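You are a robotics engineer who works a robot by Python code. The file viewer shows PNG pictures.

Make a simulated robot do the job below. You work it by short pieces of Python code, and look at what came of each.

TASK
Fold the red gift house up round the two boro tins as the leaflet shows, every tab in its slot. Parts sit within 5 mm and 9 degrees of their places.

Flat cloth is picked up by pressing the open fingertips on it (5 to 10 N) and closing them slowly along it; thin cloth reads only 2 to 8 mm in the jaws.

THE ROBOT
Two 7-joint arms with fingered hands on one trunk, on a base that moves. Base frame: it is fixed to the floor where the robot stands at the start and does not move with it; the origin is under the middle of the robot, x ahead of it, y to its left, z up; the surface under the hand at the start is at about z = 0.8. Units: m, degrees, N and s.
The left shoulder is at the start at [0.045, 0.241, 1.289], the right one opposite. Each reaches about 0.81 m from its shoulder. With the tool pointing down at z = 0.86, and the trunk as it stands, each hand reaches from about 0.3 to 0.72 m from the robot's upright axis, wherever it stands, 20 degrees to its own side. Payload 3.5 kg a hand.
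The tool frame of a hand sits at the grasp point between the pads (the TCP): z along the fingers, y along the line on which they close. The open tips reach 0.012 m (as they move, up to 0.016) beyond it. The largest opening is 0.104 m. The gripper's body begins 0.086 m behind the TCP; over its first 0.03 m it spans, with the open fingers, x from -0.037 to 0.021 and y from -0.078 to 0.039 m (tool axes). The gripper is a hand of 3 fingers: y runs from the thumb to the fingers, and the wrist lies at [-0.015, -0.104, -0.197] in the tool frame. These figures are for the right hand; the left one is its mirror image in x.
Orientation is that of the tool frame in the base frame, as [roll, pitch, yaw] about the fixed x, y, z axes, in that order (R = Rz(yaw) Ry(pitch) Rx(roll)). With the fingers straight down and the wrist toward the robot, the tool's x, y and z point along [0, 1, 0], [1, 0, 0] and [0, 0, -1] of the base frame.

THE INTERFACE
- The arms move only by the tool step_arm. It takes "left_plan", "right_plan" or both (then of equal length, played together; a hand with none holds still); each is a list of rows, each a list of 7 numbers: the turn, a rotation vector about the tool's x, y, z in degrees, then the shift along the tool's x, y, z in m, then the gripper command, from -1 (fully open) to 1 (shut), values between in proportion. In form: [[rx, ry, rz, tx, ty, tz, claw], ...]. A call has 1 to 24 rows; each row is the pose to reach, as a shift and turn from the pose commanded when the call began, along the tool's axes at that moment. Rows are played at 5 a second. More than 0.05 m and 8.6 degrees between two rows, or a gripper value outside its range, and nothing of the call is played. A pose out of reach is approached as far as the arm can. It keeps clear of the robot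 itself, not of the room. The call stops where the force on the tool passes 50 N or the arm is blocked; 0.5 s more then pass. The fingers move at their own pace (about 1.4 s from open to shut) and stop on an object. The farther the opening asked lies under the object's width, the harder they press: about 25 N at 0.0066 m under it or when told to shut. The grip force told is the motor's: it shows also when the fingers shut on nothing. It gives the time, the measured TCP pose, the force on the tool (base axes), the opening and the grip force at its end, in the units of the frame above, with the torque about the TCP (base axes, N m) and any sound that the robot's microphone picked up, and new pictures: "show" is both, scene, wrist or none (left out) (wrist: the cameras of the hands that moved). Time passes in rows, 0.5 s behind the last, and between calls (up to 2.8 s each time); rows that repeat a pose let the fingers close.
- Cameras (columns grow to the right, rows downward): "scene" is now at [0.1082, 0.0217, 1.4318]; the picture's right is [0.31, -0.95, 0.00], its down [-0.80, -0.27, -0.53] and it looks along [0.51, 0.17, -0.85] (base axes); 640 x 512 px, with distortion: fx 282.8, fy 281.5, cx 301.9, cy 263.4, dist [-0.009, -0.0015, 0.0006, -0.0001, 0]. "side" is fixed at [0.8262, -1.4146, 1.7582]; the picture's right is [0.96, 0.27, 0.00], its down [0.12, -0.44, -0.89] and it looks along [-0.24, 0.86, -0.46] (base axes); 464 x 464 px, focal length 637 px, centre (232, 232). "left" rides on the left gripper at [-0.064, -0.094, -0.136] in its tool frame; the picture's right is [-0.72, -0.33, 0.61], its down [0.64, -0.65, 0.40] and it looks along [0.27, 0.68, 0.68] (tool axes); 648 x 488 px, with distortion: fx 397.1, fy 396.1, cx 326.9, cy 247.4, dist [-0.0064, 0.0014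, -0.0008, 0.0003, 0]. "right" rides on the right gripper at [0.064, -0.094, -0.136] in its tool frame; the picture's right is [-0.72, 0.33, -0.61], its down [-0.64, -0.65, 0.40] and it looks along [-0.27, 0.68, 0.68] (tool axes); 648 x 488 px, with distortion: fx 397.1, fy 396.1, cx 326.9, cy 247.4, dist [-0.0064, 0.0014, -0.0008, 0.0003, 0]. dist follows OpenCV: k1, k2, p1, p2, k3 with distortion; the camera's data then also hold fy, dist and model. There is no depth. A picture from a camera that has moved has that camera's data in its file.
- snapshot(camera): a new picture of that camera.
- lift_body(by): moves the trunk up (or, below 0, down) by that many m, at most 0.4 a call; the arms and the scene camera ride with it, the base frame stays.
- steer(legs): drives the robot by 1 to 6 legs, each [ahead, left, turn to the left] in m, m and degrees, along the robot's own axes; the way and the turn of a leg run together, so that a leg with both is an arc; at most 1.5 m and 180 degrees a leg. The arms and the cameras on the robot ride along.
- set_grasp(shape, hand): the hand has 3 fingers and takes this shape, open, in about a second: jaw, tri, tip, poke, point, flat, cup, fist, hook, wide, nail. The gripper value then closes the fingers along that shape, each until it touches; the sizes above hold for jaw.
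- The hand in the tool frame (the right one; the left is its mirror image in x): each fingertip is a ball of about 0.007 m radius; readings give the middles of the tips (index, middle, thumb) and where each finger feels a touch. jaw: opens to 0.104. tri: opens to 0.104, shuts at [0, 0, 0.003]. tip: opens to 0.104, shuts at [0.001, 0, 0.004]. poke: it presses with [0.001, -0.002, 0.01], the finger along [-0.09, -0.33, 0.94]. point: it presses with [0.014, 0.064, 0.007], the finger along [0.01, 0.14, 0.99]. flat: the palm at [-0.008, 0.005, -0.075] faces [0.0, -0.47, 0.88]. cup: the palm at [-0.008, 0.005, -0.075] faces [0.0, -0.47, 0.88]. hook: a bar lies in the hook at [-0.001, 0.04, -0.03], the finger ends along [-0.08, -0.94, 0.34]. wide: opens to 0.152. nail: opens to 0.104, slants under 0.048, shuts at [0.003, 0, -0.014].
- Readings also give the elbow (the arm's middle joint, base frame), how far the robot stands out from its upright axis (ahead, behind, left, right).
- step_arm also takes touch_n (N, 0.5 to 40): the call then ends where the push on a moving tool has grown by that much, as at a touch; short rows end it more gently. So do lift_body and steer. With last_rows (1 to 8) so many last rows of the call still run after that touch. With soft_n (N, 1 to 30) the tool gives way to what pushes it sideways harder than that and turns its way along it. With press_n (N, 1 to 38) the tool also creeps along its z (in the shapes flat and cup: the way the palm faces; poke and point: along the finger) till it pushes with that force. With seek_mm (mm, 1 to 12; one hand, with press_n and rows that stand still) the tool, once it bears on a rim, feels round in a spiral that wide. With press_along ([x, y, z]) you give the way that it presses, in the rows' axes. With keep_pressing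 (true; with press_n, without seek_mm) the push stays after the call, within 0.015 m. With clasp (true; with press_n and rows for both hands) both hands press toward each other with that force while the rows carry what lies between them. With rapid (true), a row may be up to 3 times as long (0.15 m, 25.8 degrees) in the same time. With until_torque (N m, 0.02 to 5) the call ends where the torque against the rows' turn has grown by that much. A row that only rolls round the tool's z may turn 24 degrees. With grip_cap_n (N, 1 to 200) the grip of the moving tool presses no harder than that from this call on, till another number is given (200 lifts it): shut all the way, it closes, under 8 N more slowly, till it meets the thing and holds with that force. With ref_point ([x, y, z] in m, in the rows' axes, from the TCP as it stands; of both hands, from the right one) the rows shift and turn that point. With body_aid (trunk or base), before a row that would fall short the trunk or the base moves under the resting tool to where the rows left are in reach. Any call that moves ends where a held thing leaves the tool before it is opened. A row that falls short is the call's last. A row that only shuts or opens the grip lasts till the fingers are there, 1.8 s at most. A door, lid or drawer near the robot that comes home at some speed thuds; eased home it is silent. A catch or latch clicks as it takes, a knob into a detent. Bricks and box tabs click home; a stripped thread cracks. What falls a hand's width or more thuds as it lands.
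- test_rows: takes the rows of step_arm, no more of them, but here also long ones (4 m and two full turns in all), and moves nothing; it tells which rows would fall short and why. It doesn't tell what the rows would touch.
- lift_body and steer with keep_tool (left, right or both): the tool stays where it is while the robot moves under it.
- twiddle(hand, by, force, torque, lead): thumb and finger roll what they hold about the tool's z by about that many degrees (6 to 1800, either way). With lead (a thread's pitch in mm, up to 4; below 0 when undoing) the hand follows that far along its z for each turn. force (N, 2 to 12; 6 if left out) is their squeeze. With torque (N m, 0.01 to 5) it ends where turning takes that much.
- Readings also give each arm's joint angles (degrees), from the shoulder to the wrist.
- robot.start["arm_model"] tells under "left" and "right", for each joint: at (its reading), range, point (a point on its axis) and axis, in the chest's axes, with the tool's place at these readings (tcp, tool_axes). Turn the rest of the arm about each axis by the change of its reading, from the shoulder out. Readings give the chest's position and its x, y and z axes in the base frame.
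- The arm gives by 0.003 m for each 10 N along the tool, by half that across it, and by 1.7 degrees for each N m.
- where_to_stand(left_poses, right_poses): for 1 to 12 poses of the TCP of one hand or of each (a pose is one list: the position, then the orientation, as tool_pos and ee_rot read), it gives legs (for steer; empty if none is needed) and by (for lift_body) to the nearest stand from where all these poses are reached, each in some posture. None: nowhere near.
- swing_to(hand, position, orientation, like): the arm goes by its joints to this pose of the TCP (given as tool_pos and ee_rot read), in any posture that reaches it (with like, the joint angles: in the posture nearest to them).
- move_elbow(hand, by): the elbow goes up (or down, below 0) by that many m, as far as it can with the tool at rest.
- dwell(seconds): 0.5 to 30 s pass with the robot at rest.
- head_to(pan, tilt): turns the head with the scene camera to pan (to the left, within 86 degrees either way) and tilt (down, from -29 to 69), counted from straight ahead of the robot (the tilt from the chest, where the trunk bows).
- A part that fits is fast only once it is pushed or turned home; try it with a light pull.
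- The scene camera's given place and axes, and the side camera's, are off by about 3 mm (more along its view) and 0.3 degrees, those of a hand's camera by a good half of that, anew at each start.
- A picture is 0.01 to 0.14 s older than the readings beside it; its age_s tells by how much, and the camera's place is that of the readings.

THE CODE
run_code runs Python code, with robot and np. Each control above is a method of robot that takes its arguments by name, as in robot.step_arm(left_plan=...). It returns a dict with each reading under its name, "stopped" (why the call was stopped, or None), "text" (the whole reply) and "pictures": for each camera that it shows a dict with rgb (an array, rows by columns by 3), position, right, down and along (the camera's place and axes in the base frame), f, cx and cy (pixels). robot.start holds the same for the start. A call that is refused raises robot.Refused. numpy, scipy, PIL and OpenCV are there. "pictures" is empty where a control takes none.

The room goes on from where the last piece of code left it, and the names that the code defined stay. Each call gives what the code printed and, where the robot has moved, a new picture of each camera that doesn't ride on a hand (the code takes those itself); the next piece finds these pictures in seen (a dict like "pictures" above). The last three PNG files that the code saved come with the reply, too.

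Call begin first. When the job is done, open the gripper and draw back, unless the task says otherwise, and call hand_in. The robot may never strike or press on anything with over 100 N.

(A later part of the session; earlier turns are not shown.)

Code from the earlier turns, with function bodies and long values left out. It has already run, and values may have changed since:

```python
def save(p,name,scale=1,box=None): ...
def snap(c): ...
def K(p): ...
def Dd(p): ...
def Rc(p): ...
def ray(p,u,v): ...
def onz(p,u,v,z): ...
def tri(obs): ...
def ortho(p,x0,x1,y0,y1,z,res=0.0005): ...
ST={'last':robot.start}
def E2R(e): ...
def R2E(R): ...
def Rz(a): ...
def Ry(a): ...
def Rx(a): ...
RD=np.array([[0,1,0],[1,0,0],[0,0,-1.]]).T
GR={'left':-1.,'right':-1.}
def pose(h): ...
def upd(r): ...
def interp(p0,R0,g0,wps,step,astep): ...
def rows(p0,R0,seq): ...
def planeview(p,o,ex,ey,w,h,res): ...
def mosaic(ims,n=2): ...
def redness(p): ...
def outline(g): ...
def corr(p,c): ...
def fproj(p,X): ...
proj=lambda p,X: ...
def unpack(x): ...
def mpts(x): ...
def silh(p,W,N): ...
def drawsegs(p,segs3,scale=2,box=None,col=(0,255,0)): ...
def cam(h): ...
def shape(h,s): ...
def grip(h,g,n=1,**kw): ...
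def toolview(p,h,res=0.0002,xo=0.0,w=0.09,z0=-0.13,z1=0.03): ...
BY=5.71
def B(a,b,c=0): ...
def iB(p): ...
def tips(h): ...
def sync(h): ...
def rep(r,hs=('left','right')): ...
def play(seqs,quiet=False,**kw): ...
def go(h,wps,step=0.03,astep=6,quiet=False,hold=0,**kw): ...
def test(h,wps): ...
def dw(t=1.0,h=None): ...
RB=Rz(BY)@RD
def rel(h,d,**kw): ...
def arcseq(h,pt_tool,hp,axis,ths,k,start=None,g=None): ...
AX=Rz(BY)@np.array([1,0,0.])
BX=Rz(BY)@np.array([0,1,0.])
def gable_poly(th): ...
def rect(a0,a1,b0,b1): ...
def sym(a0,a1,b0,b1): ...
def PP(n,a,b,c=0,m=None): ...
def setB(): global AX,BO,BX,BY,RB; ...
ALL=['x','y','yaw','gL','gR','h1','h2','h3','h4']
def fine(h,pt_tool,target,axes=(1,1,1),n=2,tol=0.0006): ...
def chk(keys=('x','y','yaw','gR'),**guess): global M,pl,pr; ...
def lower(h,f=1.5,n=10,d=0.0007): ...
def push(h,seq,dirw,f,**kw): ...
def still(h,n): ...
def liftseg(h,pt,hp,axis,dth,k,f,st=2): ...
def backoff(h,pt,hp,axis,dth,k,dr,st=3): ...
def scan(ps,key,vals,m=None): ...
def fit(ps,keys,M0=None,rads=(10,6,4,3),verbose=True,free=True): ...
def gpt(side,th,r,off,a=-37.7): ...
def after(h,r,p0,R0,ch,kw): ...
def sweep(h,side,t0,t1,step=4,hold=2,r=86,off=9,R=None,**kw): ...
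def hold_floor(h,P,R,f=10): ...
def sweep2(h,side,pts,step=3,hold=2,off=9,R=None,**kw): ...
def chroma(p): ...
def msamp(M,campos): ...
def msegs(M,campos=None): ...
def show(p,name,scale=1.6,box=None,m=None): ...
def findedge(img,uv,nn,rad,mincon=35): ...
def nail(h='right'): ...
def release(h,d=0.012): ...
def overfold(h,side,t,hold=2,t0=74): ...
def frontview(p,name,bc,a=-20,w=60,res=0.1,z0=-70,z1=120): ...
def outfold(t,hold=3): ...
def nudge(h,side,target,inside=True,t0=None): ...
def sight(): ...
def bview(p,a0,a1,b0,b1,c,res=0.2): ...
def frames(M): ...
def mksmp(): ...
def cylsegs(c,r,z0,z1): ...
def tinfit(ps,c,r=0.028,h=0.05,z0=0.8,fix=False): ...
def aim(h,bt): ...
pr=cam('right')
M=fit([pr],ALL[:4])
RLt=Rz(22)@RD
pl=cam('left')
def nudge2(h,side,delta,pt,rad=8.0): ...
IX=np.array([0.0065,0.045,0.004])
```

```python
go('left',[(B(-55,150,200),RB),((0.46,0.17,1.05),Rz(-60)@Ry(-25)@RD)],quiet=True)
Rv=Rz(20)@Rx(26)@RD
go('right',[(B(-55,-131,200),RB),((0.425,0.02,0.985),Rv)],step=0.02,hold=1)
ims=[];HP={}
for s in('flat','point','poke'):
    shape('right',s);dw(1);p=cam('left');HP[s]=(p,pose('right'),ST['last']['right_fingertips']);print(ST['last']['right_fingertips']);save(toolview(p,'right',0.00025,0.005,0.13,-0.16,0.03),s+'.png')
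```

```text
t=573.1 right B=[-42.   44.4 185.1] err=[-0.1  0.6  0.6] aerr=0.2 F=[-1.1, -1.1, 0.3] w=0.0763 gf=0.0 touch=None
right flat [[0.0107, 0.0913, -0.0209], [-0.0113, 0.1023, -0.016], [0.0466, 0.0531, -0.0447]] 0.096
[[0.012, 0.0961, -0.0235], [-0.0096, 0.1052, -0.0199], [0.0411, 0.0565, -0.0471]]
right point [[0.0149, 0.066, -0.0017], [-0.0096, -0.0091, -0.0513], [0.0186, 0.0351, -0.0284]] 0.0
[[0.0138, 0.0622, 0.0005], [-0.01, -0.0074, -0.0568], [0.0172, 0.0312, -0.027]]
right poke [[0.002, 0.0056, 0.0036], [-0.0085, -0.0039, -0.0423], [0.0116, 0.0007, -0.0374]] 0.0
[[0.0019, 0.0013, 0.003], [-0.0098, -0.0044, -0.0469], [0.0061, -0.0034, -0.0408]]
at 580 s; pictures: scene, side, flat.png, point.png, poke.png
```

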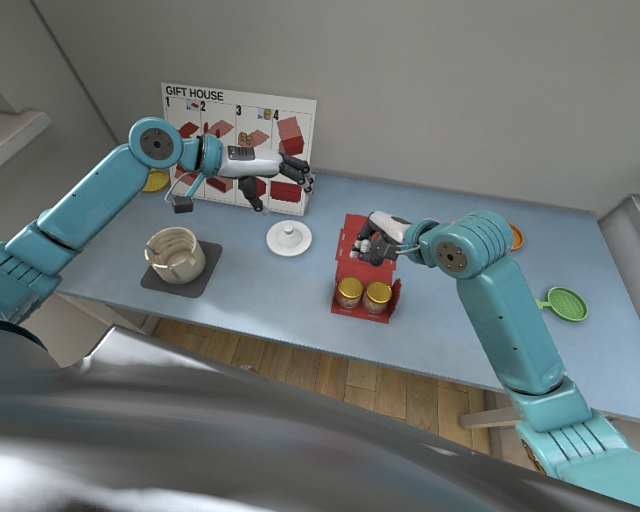

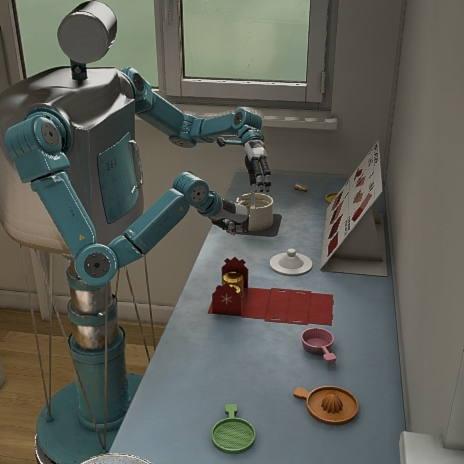

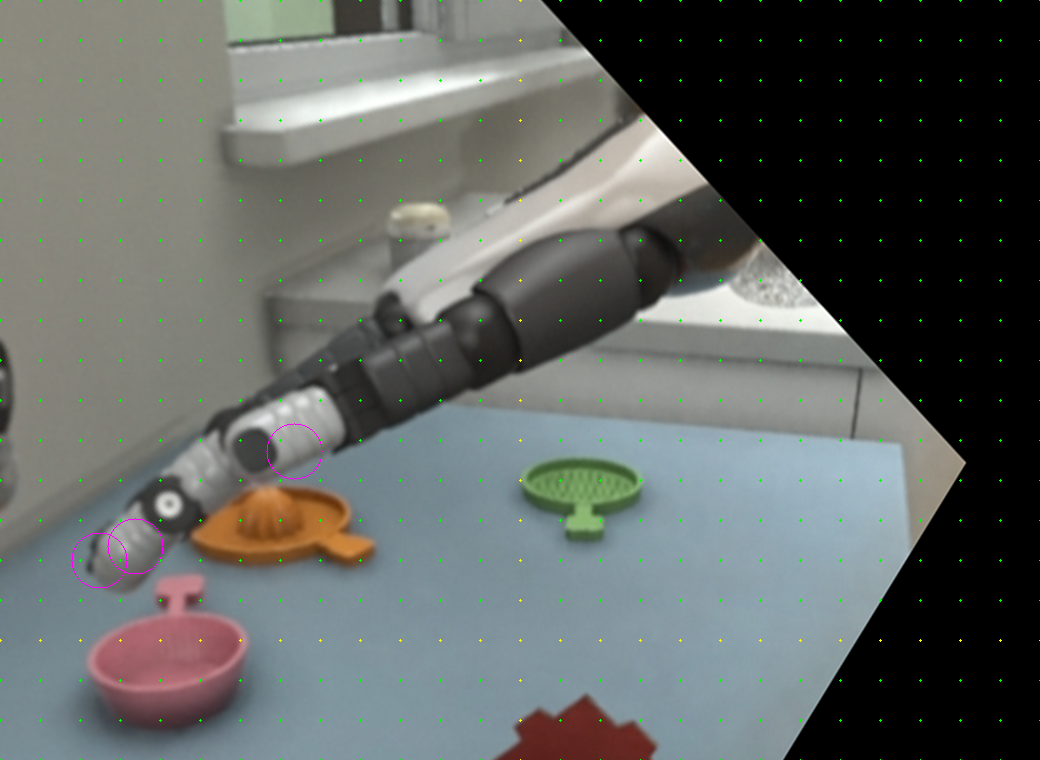

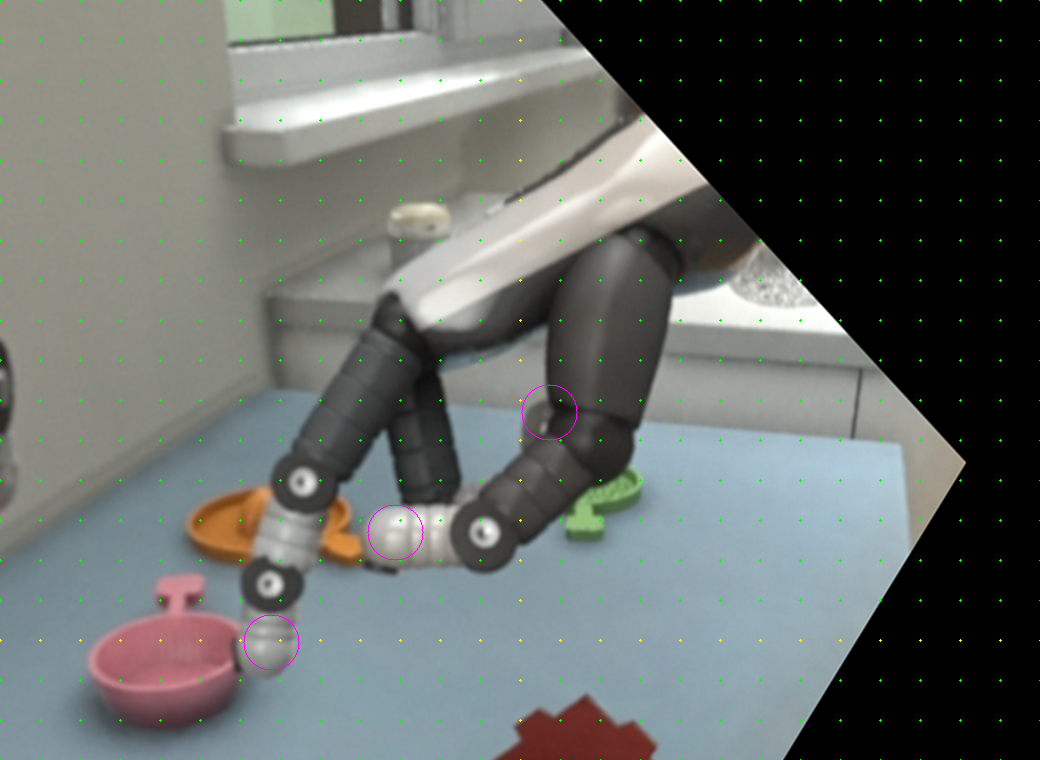

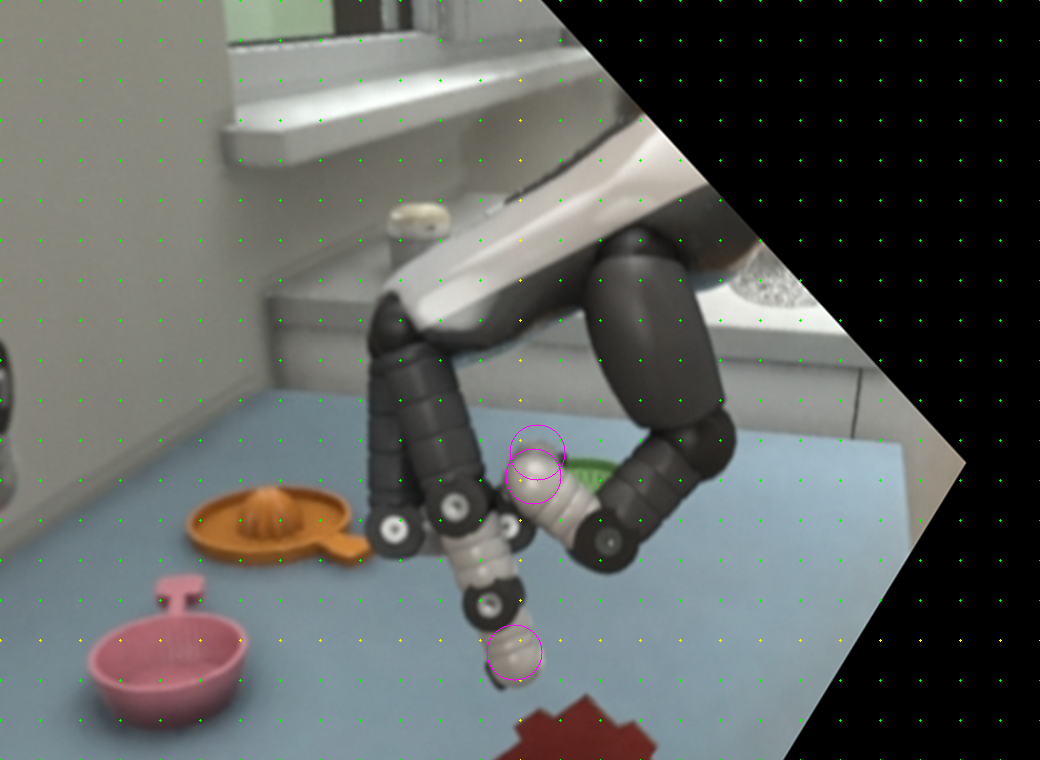

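```python
Sc=cam('scene');Sd=cam('side')
for n,a,b in[('juicer',(502,233),(333,401)),('green',(567,303),(234,431)),('pink',(431,229),(318,338)),('lid',(290,229),(292,251))]:
    X,e=tri([(Sc,*a),(Sd,*b)]);print(n,X,iB(X))
shape('right','flat');dw(1);print(ST['last']['right_fingertips'])
IF=np.array([0.012,0.096,-0.0235]);MF=np.array([-0.0096,0.105,-0.020])
def RF(yaw,pb=18,roll=0): return Rz(BY+yaw)@Ry(-pb)@Rx(roll)@RD
def fp(a,b,c,R,pt=IF): return (B(a,b,c)-R@pt,R)
go('right',[(B(0,-120,200),RB)],quiet=True)
test('right',[fp(108,-100,60,RF(60)),fp(108,-100,10,RF(60)),fp(108,-68,10,RF(60)),fp(98,-65,50,RF(70)),fp(60,-55,92,RF(85)),fp(10,-50,108,RF(95)),fp(-25,-48,100,RF(95))])
RP=Rz(BY-90)@RD
test('left',[(B(146,76,60),RP),(B(146,76,-6),RP),(B(143,76,35),RP)])
MFL=MF*[-1,1,1]
test('left',[fp(-45,-25,110,RF(-45,10),MFL),fp(-45,-25,58,RF(-45,10),MFL)])
```

```text
juicer [ 0.7511 -0.3573  0.8121] [ 242.3203 -366.0378   11.5798]
green [ 0.5707 -0.4964  0.8124] [  48.1476 -485.1717   11.8705]
pink [ 0.6895 -0.1624  0.8251] [ 201.7321 -165.6576   24.6353]
lid [0.5543 0.2024 0.847 ] [106.1145 211.444   46.5363]
right flat [[0.01, 0.0934, -0.0206], [-0.0108, 0.0991, -0.0121], [0.0426, 0.0541, -0.0463]] 0.0
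[[0.0111, 0.0956, -0.0237], [-0.0111, 0.1066, -0.0188], [0.04, 0.0576, -0.0473]]
right hand would fall short: row 2, 3, 4, 5, 6 (row 2: the arm is stretched; short by 0.048 m and 0.0 degrees; another posture of the arm reaches the last pose; with body_aid the robot looks for a place from which the rows are in reach)
right fingertips at the last pose, as now bent (base frame): [[0.453, -0.069, 0.9], [0.472, -0.054, 0.898], [0.433, -0.118, 0.91]]
left hand would fall short: row 1, 2, 3 (row 1: the arm is stretched; short by 0.035 m and 5.0 degrees; the last pose is in reach with the trunk moved by -0.15 m; with body_aid the robot looks for a place from which the rows are in reach)
left fingertips at the last pose, as now bent (base frame): [[0.605, 0.027, 0.831], [0.621, 0.029, 0.831], [0.6, 0.118, 0.832]]
every row is in reach
left fingertips at the last pose, as now bent (base frame): [[0.377, -0.026, 0.824], [0.387, -0.012, 0.824], [0.31, 0.034, 0.809]]
at 583 s; pictures: scene, side
```

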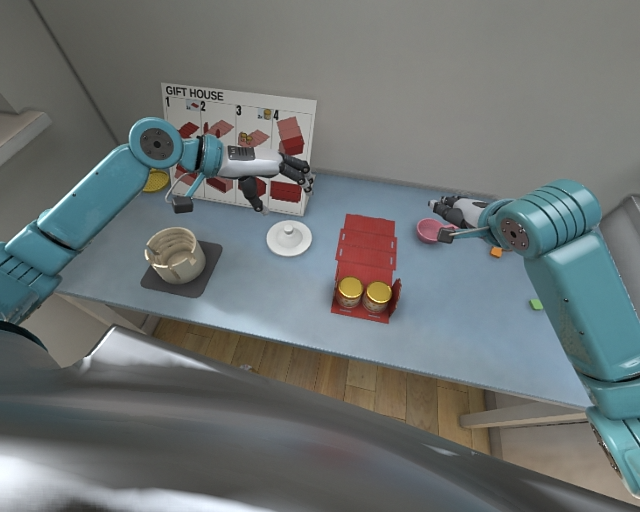

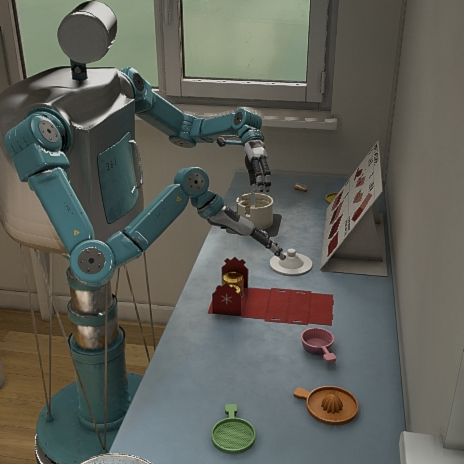

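```python
go('right',[((0.48,-0.22,1.10),RF(30,10))],quiet=True)
go('left',[((0.47,0.17,1.13),Rz(-55)@RD)],quiet=True)
r=upd(robot.lift_body(by=-0.14));print(r['text']);sync('left');sync('right')
test('right',[fp(108,-100,60,RF(60)),fp(108,-100,10,RF(60)),fp(108,-68,10,RF(60)),fp(98,-65,50,RF(70)),fp(60,-55,92,RF(85)),fp(10,-50,108,RF(95)),fp(-25,-48,100,RF(95))])
test('left',[(B(146,76,60),RP),(B(146,76,-6),RP),(B(143,76,35),RP)])
test('left',[(B(92,76,60),RP),(B(92,76,-6),RP),(B(88,76,25),RP)])
test('left',[fp(-45,-25,110,RF(-45,10),MFL),fp(-45,-25,58,RF(-45,10),MFL)])
```

```text
time: 589.2
left_tool_pos: [0.4706, 0.1698, 0.9887]
left_ee_rot: [179.8, 0.2, 35.1]
left_contact_force: [-0.5, 0.6, -0.3]
left_wrist_torque: [0.01, 0.0, 0.0]
left_gripper_width: 0.076
left_grip_force: 0.0
left_shape: jaw
left_fingertips: [[-0.0063, 0.0447, 0.0043], [0.0107, 0.044, 0.004], [-0.0008, -0.0463, 0.0028]]
left_joint angles: [61.9, 44.5, -32.5, 119.3, 76.4, -89.1, 1.9]
left_elbow: [0.2758, 0.4444, 1.0268]
right_tool_pos: [0.4794, -0.2192, 0.9597]
right_ee_rot: [169.9, -0.1, 126.1]
right_contact_force: [-0.6, -0.3, -0.8]
right_wrist_torque: [0.0, 0.01, -0.01]
right_gripper_width: 0.0
right_grip_force: 0.2
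right_shape: flat
right_fingertips: [[0.0111, 0.0956, -0.0237], [-0.0111, 0.1066, -0.0188], [0.04, 0.0576, -0.0473]]
right_joint angles: [40.6, 55.3, -20.0, 128.3, 64.0, -73.2, 12.2]
right_elbow: [0.197, -0.4836, 1.0085]
trunk travel left (down, up): [-0.245, 0.509]
robot x, y, heading: [0.0006, 0.0007, 0.0]
stands out: [0.581, 0.24, 0.517, 0.56]
chest position: [0.0636, 0.0005, 1.1514]
chest axes: [[0.9845, 0.0, -0.1752], [0.0, 1.0, 0.0], [0.1752, 0.0, 0.9845]]
head pan, tilt: [18.3, 57.7]
every row is in reach
right fingertips at the last pose, as now bent (base frame): [[0.453, -0.07, 0.9], [0.473, -0.055, 0.898], [0.433, -0.119, 0.91]]
every row is in reach
left fingertips at the last pose, as now bent (base frame): [[0.604, 0.027, 0.832], [0.62, 0.03, 0.832], [0.599, 0.118, 0.833]]
every row is in reach
left fingertips at the last pose, as now bent (base frame): [[0.549, 0.021, 0.822], [0.566, 0.024, 0.822], [0.544, 0.113, 0.823]]
left hand would fall short: row 1, 2 (row 1: the arm would meet the robot's body; short by 0.02 m and 2.0 degrees; the last pose is in reach with the trunk moved by 0.05 m; with body_aid the robot looks for a place from which the rows are in reach)
left fingertips at the last pose, as now bent (base frame): [[0.376, -0.025, 0.824], [0.386, -0.011, 0.824], [0.309, 0.035, 0.81]]
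at 589 s; pictures: scene, side
```

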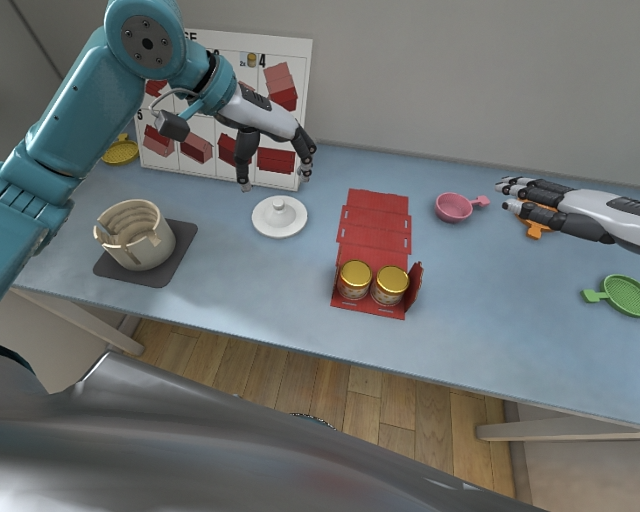

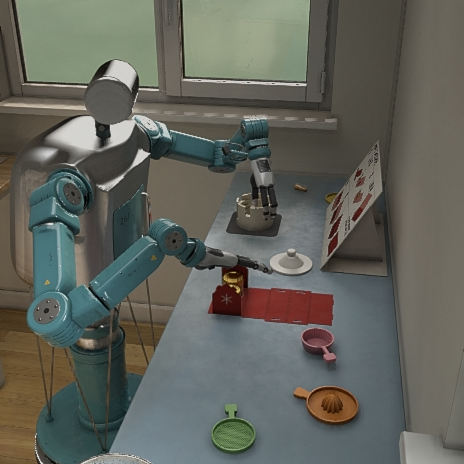

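```python
for yw,pb in[(-55,5),(-60,5),(-65,5),(-60,10)]:
    print(yw,pb);test('left',[fp(-47,-27,110,RF(yw,pb),MFL),fp(-47,-27,58,RF(yw,pb),MFL)])
```

```text
-55 5
every row is in reach
left fingertips at the last pose, as now bent (base frame): [[0.377, -0.016, 0.829], [0.389, -0.004, 0.829], [0.321, 0.055, 0.823]]
-60 5
every row is in reach
left fingertips at the last pose, as now bent (base frame): [[0.38, -0.012, 0.829], [0.393, -0.001, 0.829], [0.331, 0.064, 0.823]]
-65 5
every row is in reach
left fingertips at the last pose, as now bent (base frame): [[0.384, -0.008, 0.829], [0.398, 0.001, 0.829], [0.341, 0.072, 0.823]]
-60 10
every row is in reach
left fingertips at the last pose, as now bent (base frame): [[0.382, -0.014, 0.824], [0.395, -0.004, 0.824], [0.333, 0.061, 0.81]]
at 589 s; pictures: scene, side
```

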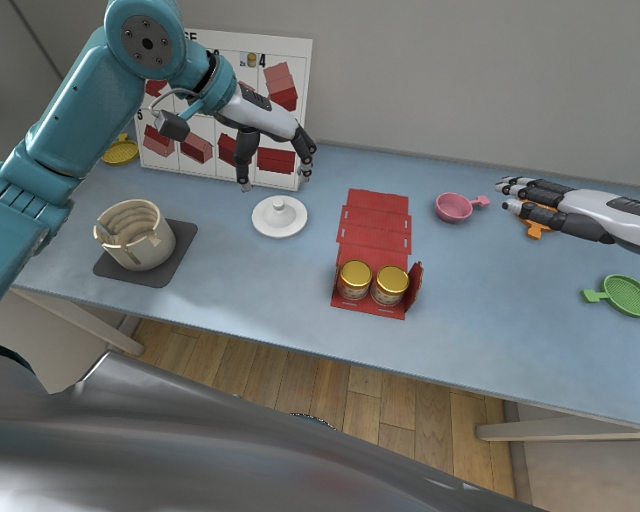

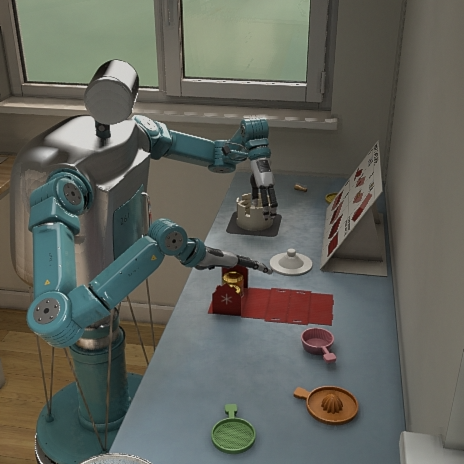

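```python
shape('left','nail');grip('left',0.68)
go('right',[fp(108,-115,110,RF(60)),fp(108,-105,45,RF(60))],step=0.02,hold=1);print(ST['last']['right_elbow'],ST['last']['right_joint angles'])
NPL=np.array([-0.002,0,-0.0068])
go('left',[(B(120,100,130),RP),(B(146,76.5,40)-RP@NPL,RP),(B(146,76.5,8)-RP@NPL,RP)],step=0.02,hold=2);print(ST['last']['left_elbow'],ST['last']['left_joint angles'],ST['last']['left_fingertips'])
chk(ALL[:3]);fit([pl],ALL[:3],free=False);show(pl,'l.png');show(pr,'r.png')
```

```text
left nail [[-0.0003, 0.0581, 0.0018], [0.0093, -0.0033, -0.046], [0.0, -0.0596, 0.0012]] 0.0988
left g 0.68 [[-0.0023, 0.0146, -0.0145], [0.0093, -0.0044, -0.0475], [-0.0032, -0.0163, -0.0148]] 0.0165 0.2 None
 t=595.3 right B=[  75.4 -185.8   -5.7] err=[-0.7 -1.5  1. ] aerr=0.2 F=[0.6, -0.3, -0.3] w=0.0 gf=0.0 touch=None
[0.2389, -0.4016, 0.9467] [42.5, 35.0, -28.3, 78.0, 88.7, -62.6, -60.5]
 t=599.6 left B=[147.2  75.5   3.4] err=[-0.6 -0.8  1.7] aerr=0.3 F=[-0.03, 0.01, -0.12] w=0.0165 gf=0.0 touch=None
[0.3508, 0.2733, 1.009] [69.0, 10.1, -46.4, 47.7, 75.3, -74.5, -63.6] [[-0.0023, 0.0146, -0.0145], [0.0093, -0.0044, -0.0475], [-0.0017, -0.0175, -0.0153]]
fit {'x': 470.3, 'y': -19.0, 'yaw': 6.1} med 0.27 {'floor': 14, 'gL': 0, 'gR': 0, 'back': 57, 'r1': 117, 'r2': 129, 'front': 7}
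fit {'x': 469.9, 'y': -17.6, 'yaw': 6.0} med 0.48 {'floor': 0, 'gL': 0, 'gR': 0, 'back': 18, 'r1': 46, 'r2': 49, 'front': 1}
at 600 s; pictures: scene, side, l.png, r.png
```

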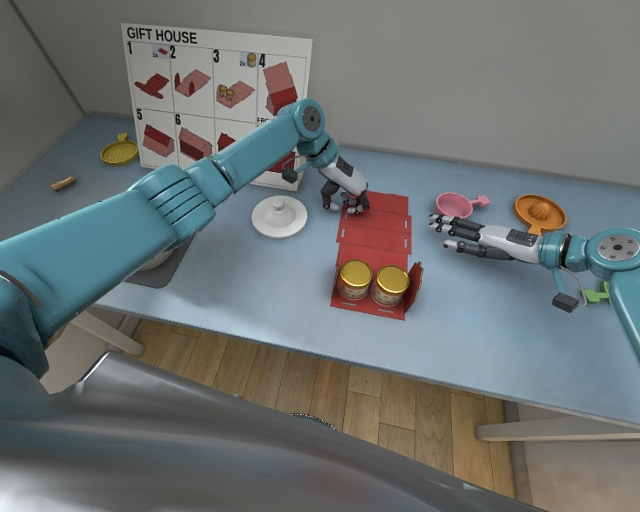

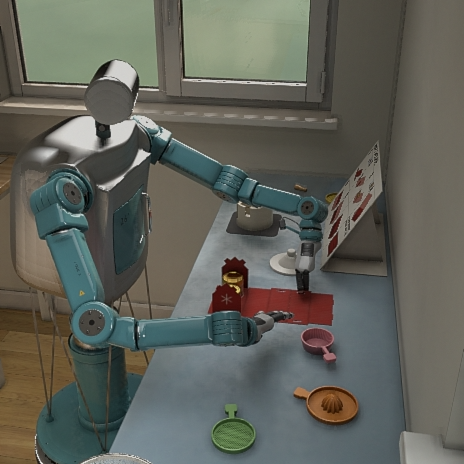

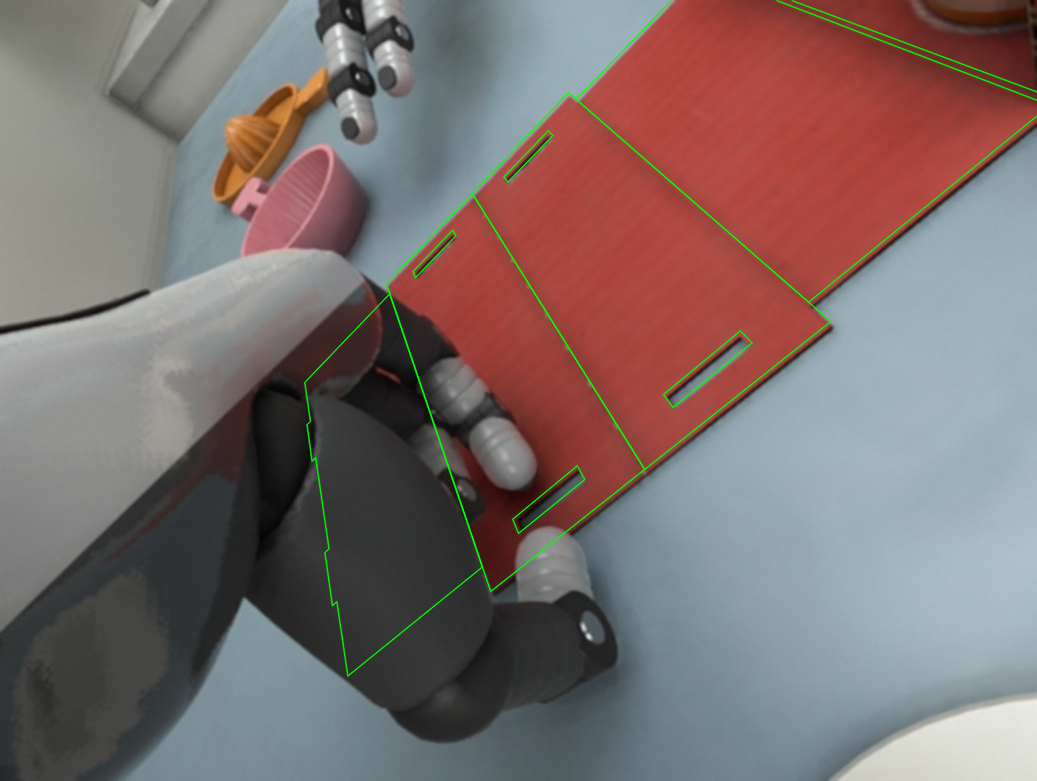

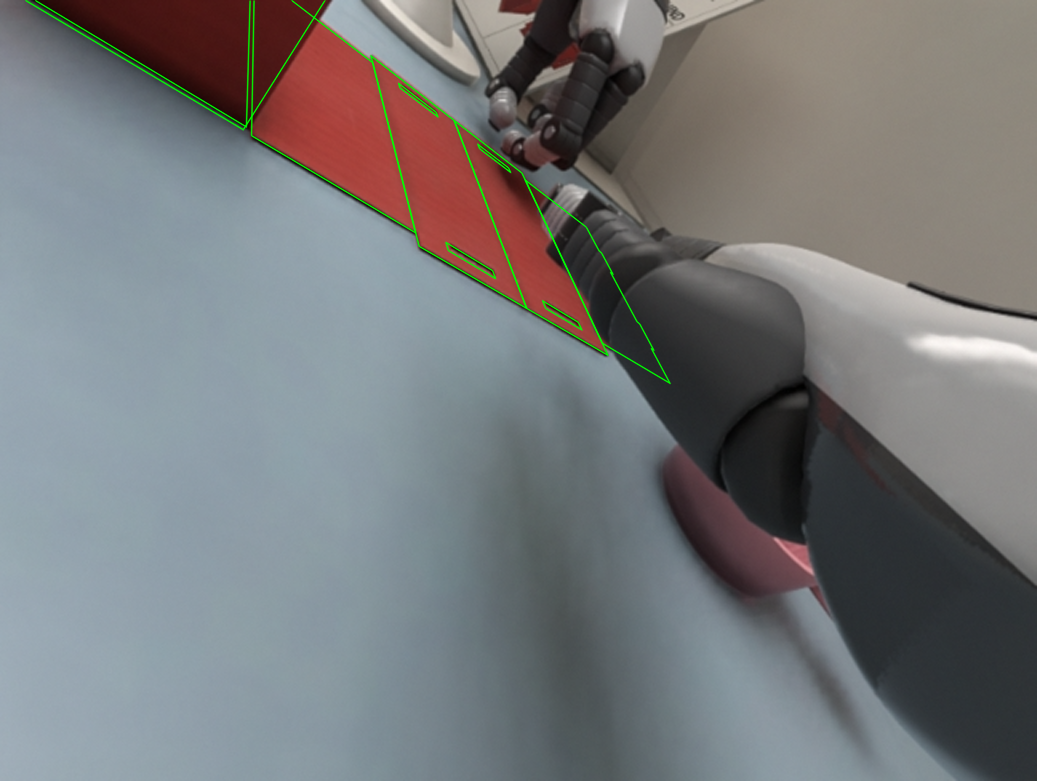

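```python
def toolB(h,keys=ALL[:3],n=1,verbose=False):
    p=cam(h);m=fit([p],keys,verbose=verbose);q=dict(p,**p['fitcam']);A=Rc(q)@Rc(p).T
    tp=q['position']+A@(p['tp']-p['position']);tR=A@p['tR'];Rb=Rz(-m['yaw'])
    return Rb@(tp*1000-[m['x'],m['y'],800.5]),Rb@tR,p,m
grip('left',0.79)
go('left',[(B(146,75.5,4)-RP@NPL,RP)],step=0.003,hold=2)
for i in range(3):
    t,R,pl,m=toolB('left');ft=np.array(ST['last']['left_fingertips']);print(t,t+R@ft[0]*1000,t+R@ft[2]*1000)
    e=np.array([146-(t+R@NPL*1000)[0],75.0-(t+R@NPL*1000)[1],0])
    if np.abs(e).max()<0.6: break
    rel('left',Rz(BY)@e*0.0009,hold=2,quiet=True)
show(pl,'l.png',5,(270,230,430,400),m)
```

```text
left g 0.79 [[-0.0029, 0.0116, -0.0132], [0.0091, -0.0041, -0.0474], [-0.0024, -0.0133, -0.0152]] 0.0103 0.1 None
 t=601.6 left B=[149.7  74.8  -3. ] err=[ 1.3 -0.5 -0.1] aerr=0.3 F=[0.11, 0.08, 0.43] w=0.0104 gf=0.1 touch=None
[150.0774  74.2054  -1.2975] [146.7223  61.0687  10.948 ] [147.6146  87.4588  13.93  ]
[147.3062  77.4066  -1.5312] [143.9593  64.257   10.7036] [144.8457  90.642   13.7156]
[146.1533  74.7509  -2.3694] [142.7937  61.6055   9.8653] [143.707   87.9946  12.8715]
at 604 s; pictures: scene, side, l.png
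```

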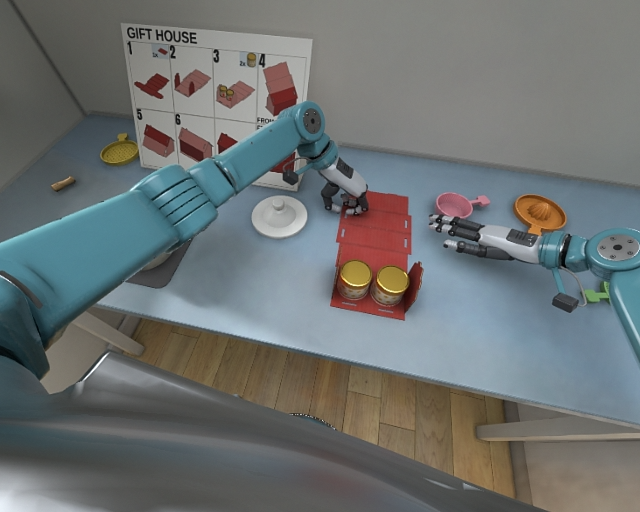

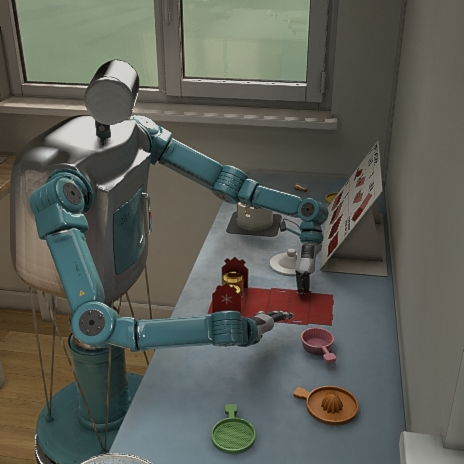

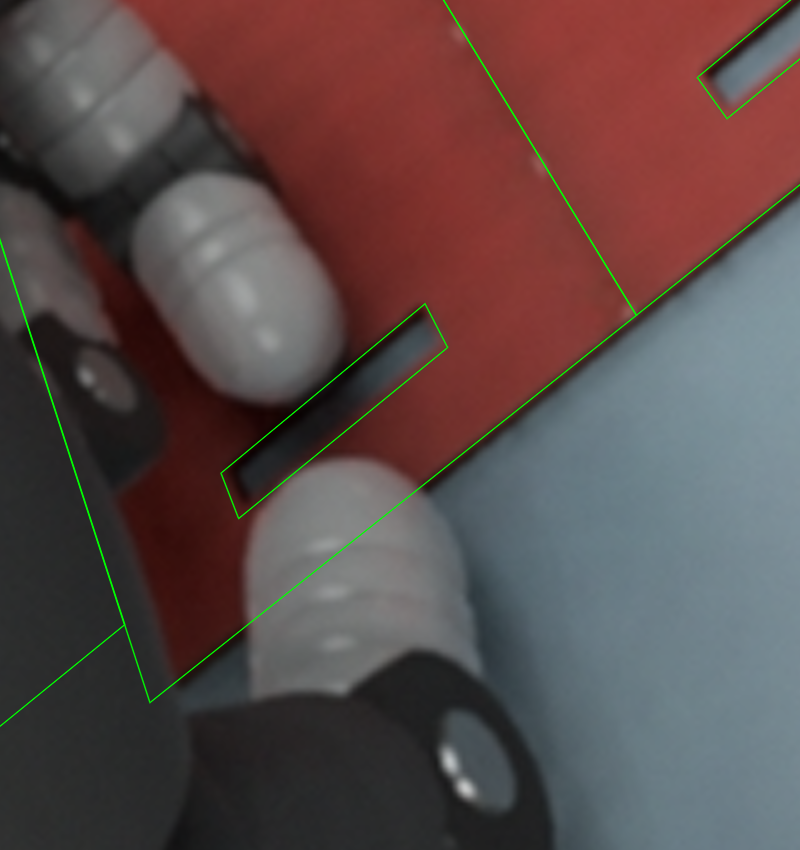

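```python
rel('left',BX*0.0017+AX*0.001,hold=1,quiet=True)
r=go('left',[(None,None)],hold=8,press_n=3)
r=go('left',[(None,None,1.0)],hold=10,press_n=3,grip_cap_n=6);print(r['left_fingertips'])
t,R,pl,m=toolB('left');print(t,m);show(pl,'l.png',5,(270,230,430,400),m)
```

```text
t=606.2 left B=[149.5  76.5  -6.2] err=[-0.3 -0.3  0.9] aerr=0.1 F=[-0.38, 0.38, 1.78] w=0.0115 gf=0.0 touch=[[-0.0059, 0.0168, -0.0072], None, None]
 t=609.0 left B=[149.1  76.7  -6.4] err=[-0.7 -0.1  0.9] aerr=0.1 F=[-0.08, -0.91, 2.88] w=0.0 gf=6.2 touch=None
[[-0.0042, 0.0041, -0.0137], [0.0088, -0.0027, -0.0591], [-0.0019, -0.0066, -0.0162]]
[149.8127  74.9558  -5.1923] {'x': 470.5209280098004, 'y': -17.81050592361022, 'yaw': 6.150859314004062, 'gL': 90.35073927584277, 'gR': 90.20891765886732, 'h1': 0, 'h2': 0, 'h3': 0, 'h4': 0, 'z': 0, 'roll': 0, 'pitch': 0}
at 609 s; pictures: scene, side, l.png
```

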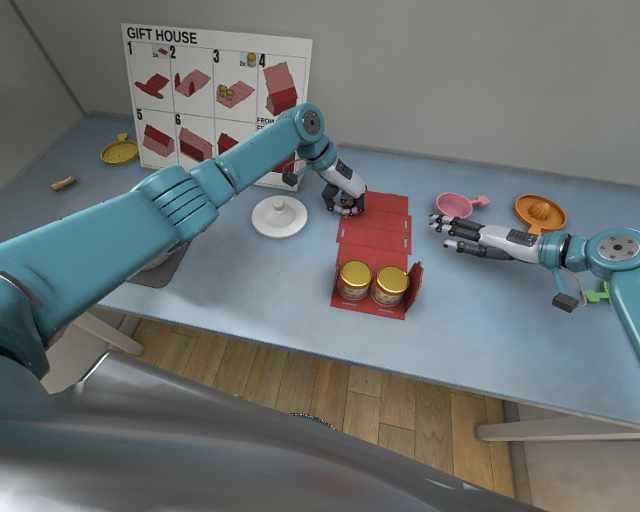

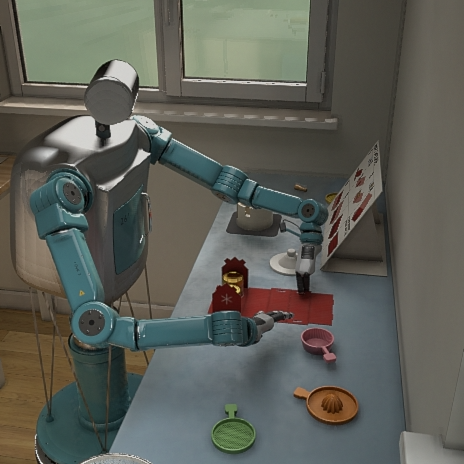

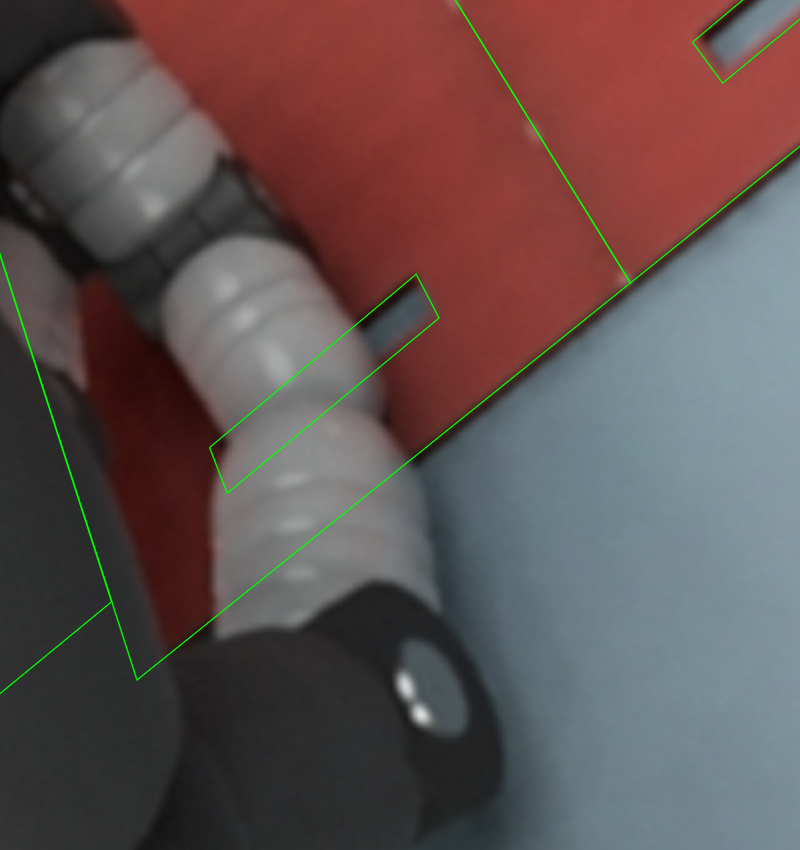

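```python
rel('left',[0,0,0.02],step=0.005,quiet=True);sync('left');grip('left',0.1,grip_cap_n=200)
M.update(x=470.6,y=-18.8,yaw=6.15);setB()
RI=Rz(BY-12)@Ry(5)@RD;NI=np.array([-0.001,0.026,-0.0068])
test('left',[(B(240,-5,40)-RI@NI,RI),(B(240,-5,0)-RI@NI,RI),(B(222,-5,50)-RI@NI,RI)])
go('right',[fp(82,-70,45,RF(72)),fp(82,-40,22,RF(72))],step=0.015,hold=1)
r=go('right',[fp(82,-40,4,RF(72))],step=0.0015,touch_n=2.5)
r=push('right',still('right',8),[0,0,-1.],7,keep_pressing=True);print(r['right_fingertips'],r['right_elbow'],iB(tips('right')[0]),iB(tips('right')[1]),iB(tips('right')[2]))
go('left',[(B(200,40,50)-RI@NI,Rz(BY-50)@RD),(B(241,-3,30)-RI@NI,RI),(B(241,-3,5)-RI@NI,RI)],step=0.015,hold=2)
t,R,pl,m=toolB('left');print(t+R@NI*1000,m);show(pl,'l.png',m=m);save(cam('right'),'r.png',1.6)
```

```text
left g 0.1 [[-0.0006, 0.0299, -0.0144], [0.009, -0.0041, -0.0473], [0.0003, -0.0312, -0.0139]] 0.0468 0.0 None
every row is in reach
left fingertips at the last pose, as now bent (base frame): [[0.697, 0.0, 0.859], [0.667, 0.013, 0.895], [0.637, 0.007, 0.864]]
 t=612.8 right B=[  67.1 -123.8  -31. ] err=[-0.2 -0.1 -0.7] aerr=0.2 F=[-0.4, -0.1, 0.4] w=0.0 gf=0.0 touch=None
STOP: stopped in row 12 (right hand): the force on the tool changed by as much as was asked; the commanded pose now lies on the row's line, as far along as the tool got
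 t=615.9 right B=[  67.2 -124.3  -46.3] err=[-0.3 -0.7 -0.1] aerr=0.5 F=[-0.8, -0.2, 1.5] w=0.0 gf=0.1 touch=[None, [-0.0114, 0.1048, -0.0148], None]
 t=618.0 right B=[  69.  -123.8  -48.6] err=[ 1.6 -0.2  2.1] aerr=1.2 F=[-0.38, -0.15, 4.73] w=0.0 gf=0.1 touch=[[0.0124, 0.0955, -0.0205], [-0.0106, 0.1059, -0.016], None]
   > right_still pressing with: 7
[[0.0125, 0.096, -0.0242], [-0.0105, 0.1072, -0.0206], [0.04, 0.0576, -0.0473]] [0.2613, -0.3568, 0.9356] [ 82.1605 -41.1749   5.7811] [107.65   -36.9854   6.145 ] [ 42.5676 -74.5543  14.8717]
 t=622.0 left B=[214.9   3.    0.4] err=[-0.3 -0.4 -0.1] aerr=0.1 F=[-0.03, 0.0, -0.39] w=0.0468 gf=0.1 touch=None
   > right_still pressing with: 7
[240.5541  -3.1423   6.0571] {'x': 470.72423671629133, 'y': -19.13078840897864, 'yaw': 6.179307353762689, 'gL': 90.35073927584277, 'gR': 90.20891765886732, 'h1': 0, 'h2': 0, 'h3': 0, 'h4': 0, 'z': 0, 'roll': 0, 'pitch': 0}
at 622 s; pictures: scene, side, l.png, r.png
```

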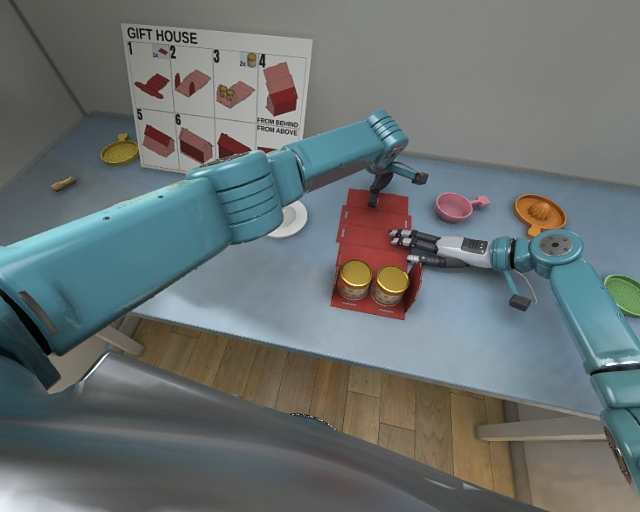

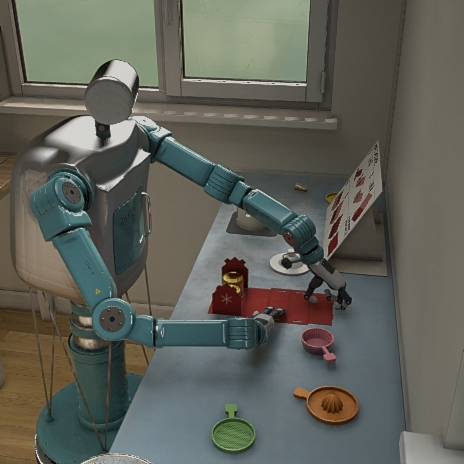

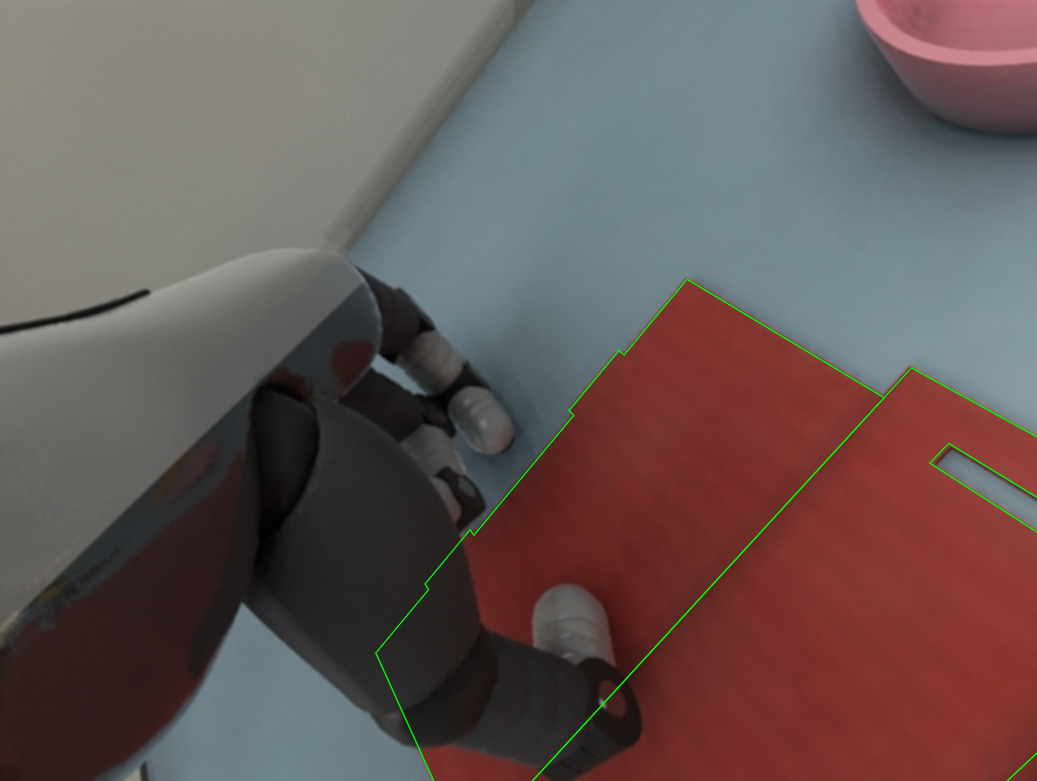

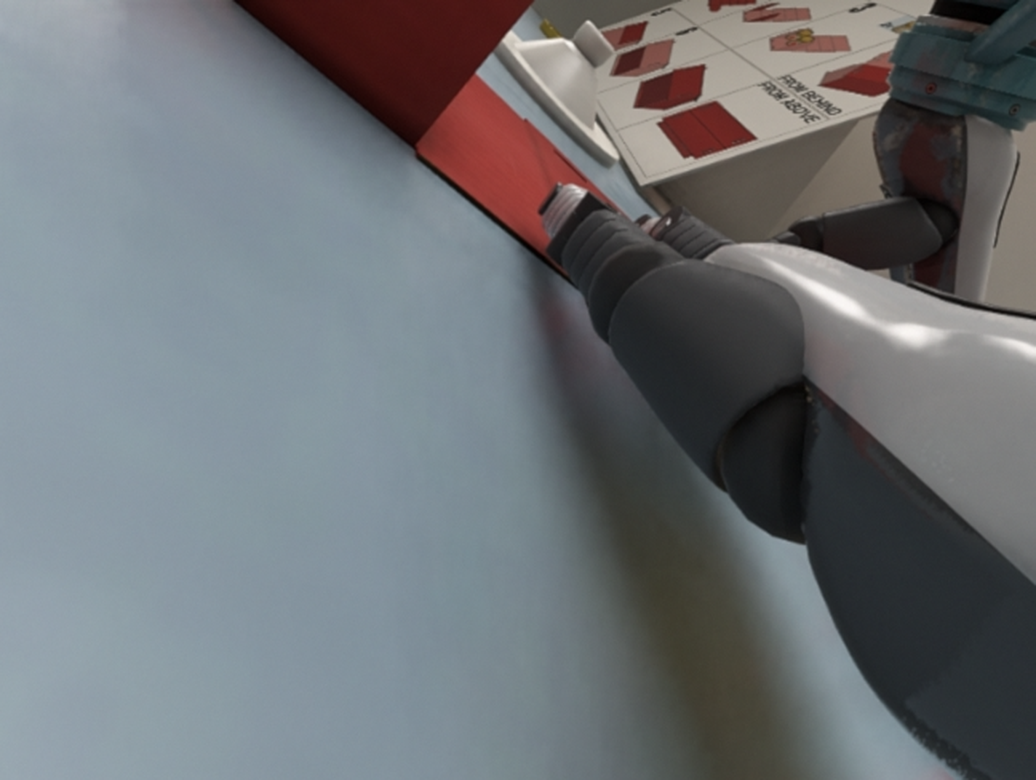

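```python
rel('left',[0,0,-0.003]-AX*0.003,quiet=True);lower('left',0.8,12,0.0006)
for i in range(9):
    r=rel('left',-AX*0.001,hold=4);F=r['left_mean force']
    if F[0]>1.6+0.4*max(F[2],0): break
r=push('left',still('left',6),-AX,3.5)
t,R,pl,m=toolB('left');print(t+R@NI*1000,m);save(pl,'l.png',4,(250,200,450,400))
```

```text
t=629.5 left B=[212.8   2.8  -5.2] err=[ 0.9 -0.1  0.2] aerr=0.2 F=[-0.28, 0.57, 3.02] w=0.0467 gf=0.1 touch=[[-0.0038, 0.0274, -0.0059], None, None]
   > right_still pressing with: 7
 t=631.0 left B=[212.1   2.7  -4.8] err=[ 1.1 -0.2  0.6] aerr=0.3 F=[0.17, -0.15, 2.36] w=0.047 gf=0.1 touch=[[-0.004, 0.0281, -0.0057], None, None]
   > right_still pressing with: 7
 t=632.6 left B=[209.4   3.3  -4.8] err=[-0.6  0.4  0.6] aerr=0.1 F=[0.61, 0.13, 2.11] w=0.0464 gf=0.0 touch=[[-0.0043, 0.0272, -0.0054], None, None]
   > right_still pressing with: 7
 t=634.7 left B=[208.9   3.2  -5.1] err=[-0.   0.3  0.3] aerr=0.2 F=[-0.07, 0.48, 1.55] w=0.0469 gf=0.0 touch=[[-0.0043, 0.0273, -0.006], None, None]
   > right_still pressing with: 7
 t=635.9 left B=[209.1   3.2  -5.2] err=[1.2 0.3 0.2] aerr=0.2 F=[0.38, 0.18, 3.4] w=0.0469 gf=0.0 touch=[[-0.0036, 0.0274, -0.0059], None, None]
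   > right_still pressing with: 7
 t=637.2 left B=[208.8   3.7  -5.6] err=[ 1.8  0.7 -0.2] aerr=0.2 F=[0.45, -0.17, 2.64] w=0.0474 gf=0.1 touch=[[-0.0039, 0.0275, -0.0057], None, None]
   > right_still pressing with: 7
 t=638.7 left B=[207.4   4.7  -4.4] err=[1.4 1.8 1. ] aerr=0.1 F=[2.17, -0.51, 2.88] w=0.0476 gf=0.0 touch=[[-0.0041, 0.028, -0.0071], None, None]
   > right_still pressing with: 7
 t=640.0 left B=[207.3   3.3  -4.5] err=[2.4 0.4 0.9] aerr=0.4 F=[3.53, 0.01, 3.51] w=0.0475 gf=0.0 touch=[[-0.0043, 0.028, -0.0061], None, None]
   > right_still pressing with: 7
 t=641.7 left B=[207.5   3.7  -5. ] err=[1.  0.8 0.4] aerr=0.3 F=[4.12, -0.45, 3.15] w=0.0468 gf=0.0 touch=[[-0.0041, 0.0265, -0.0073], None, None]
   > right_still pressing with: 7
[234.3724  -2.3954   1.0977] {'x': 469.72263765336226, 'y': -20.1243294350471, 'yaw': 6.401594469498518, 'gL': 90.35073927584277, 'gR': 90.20891765886732, 'h1': 0, 'h2': 0, 'h3': 0, 'h4': 0, 'z': 0, 'roll': 0, 'pitch': 0}
at 642 s; pictures: scene, side, l.png
```

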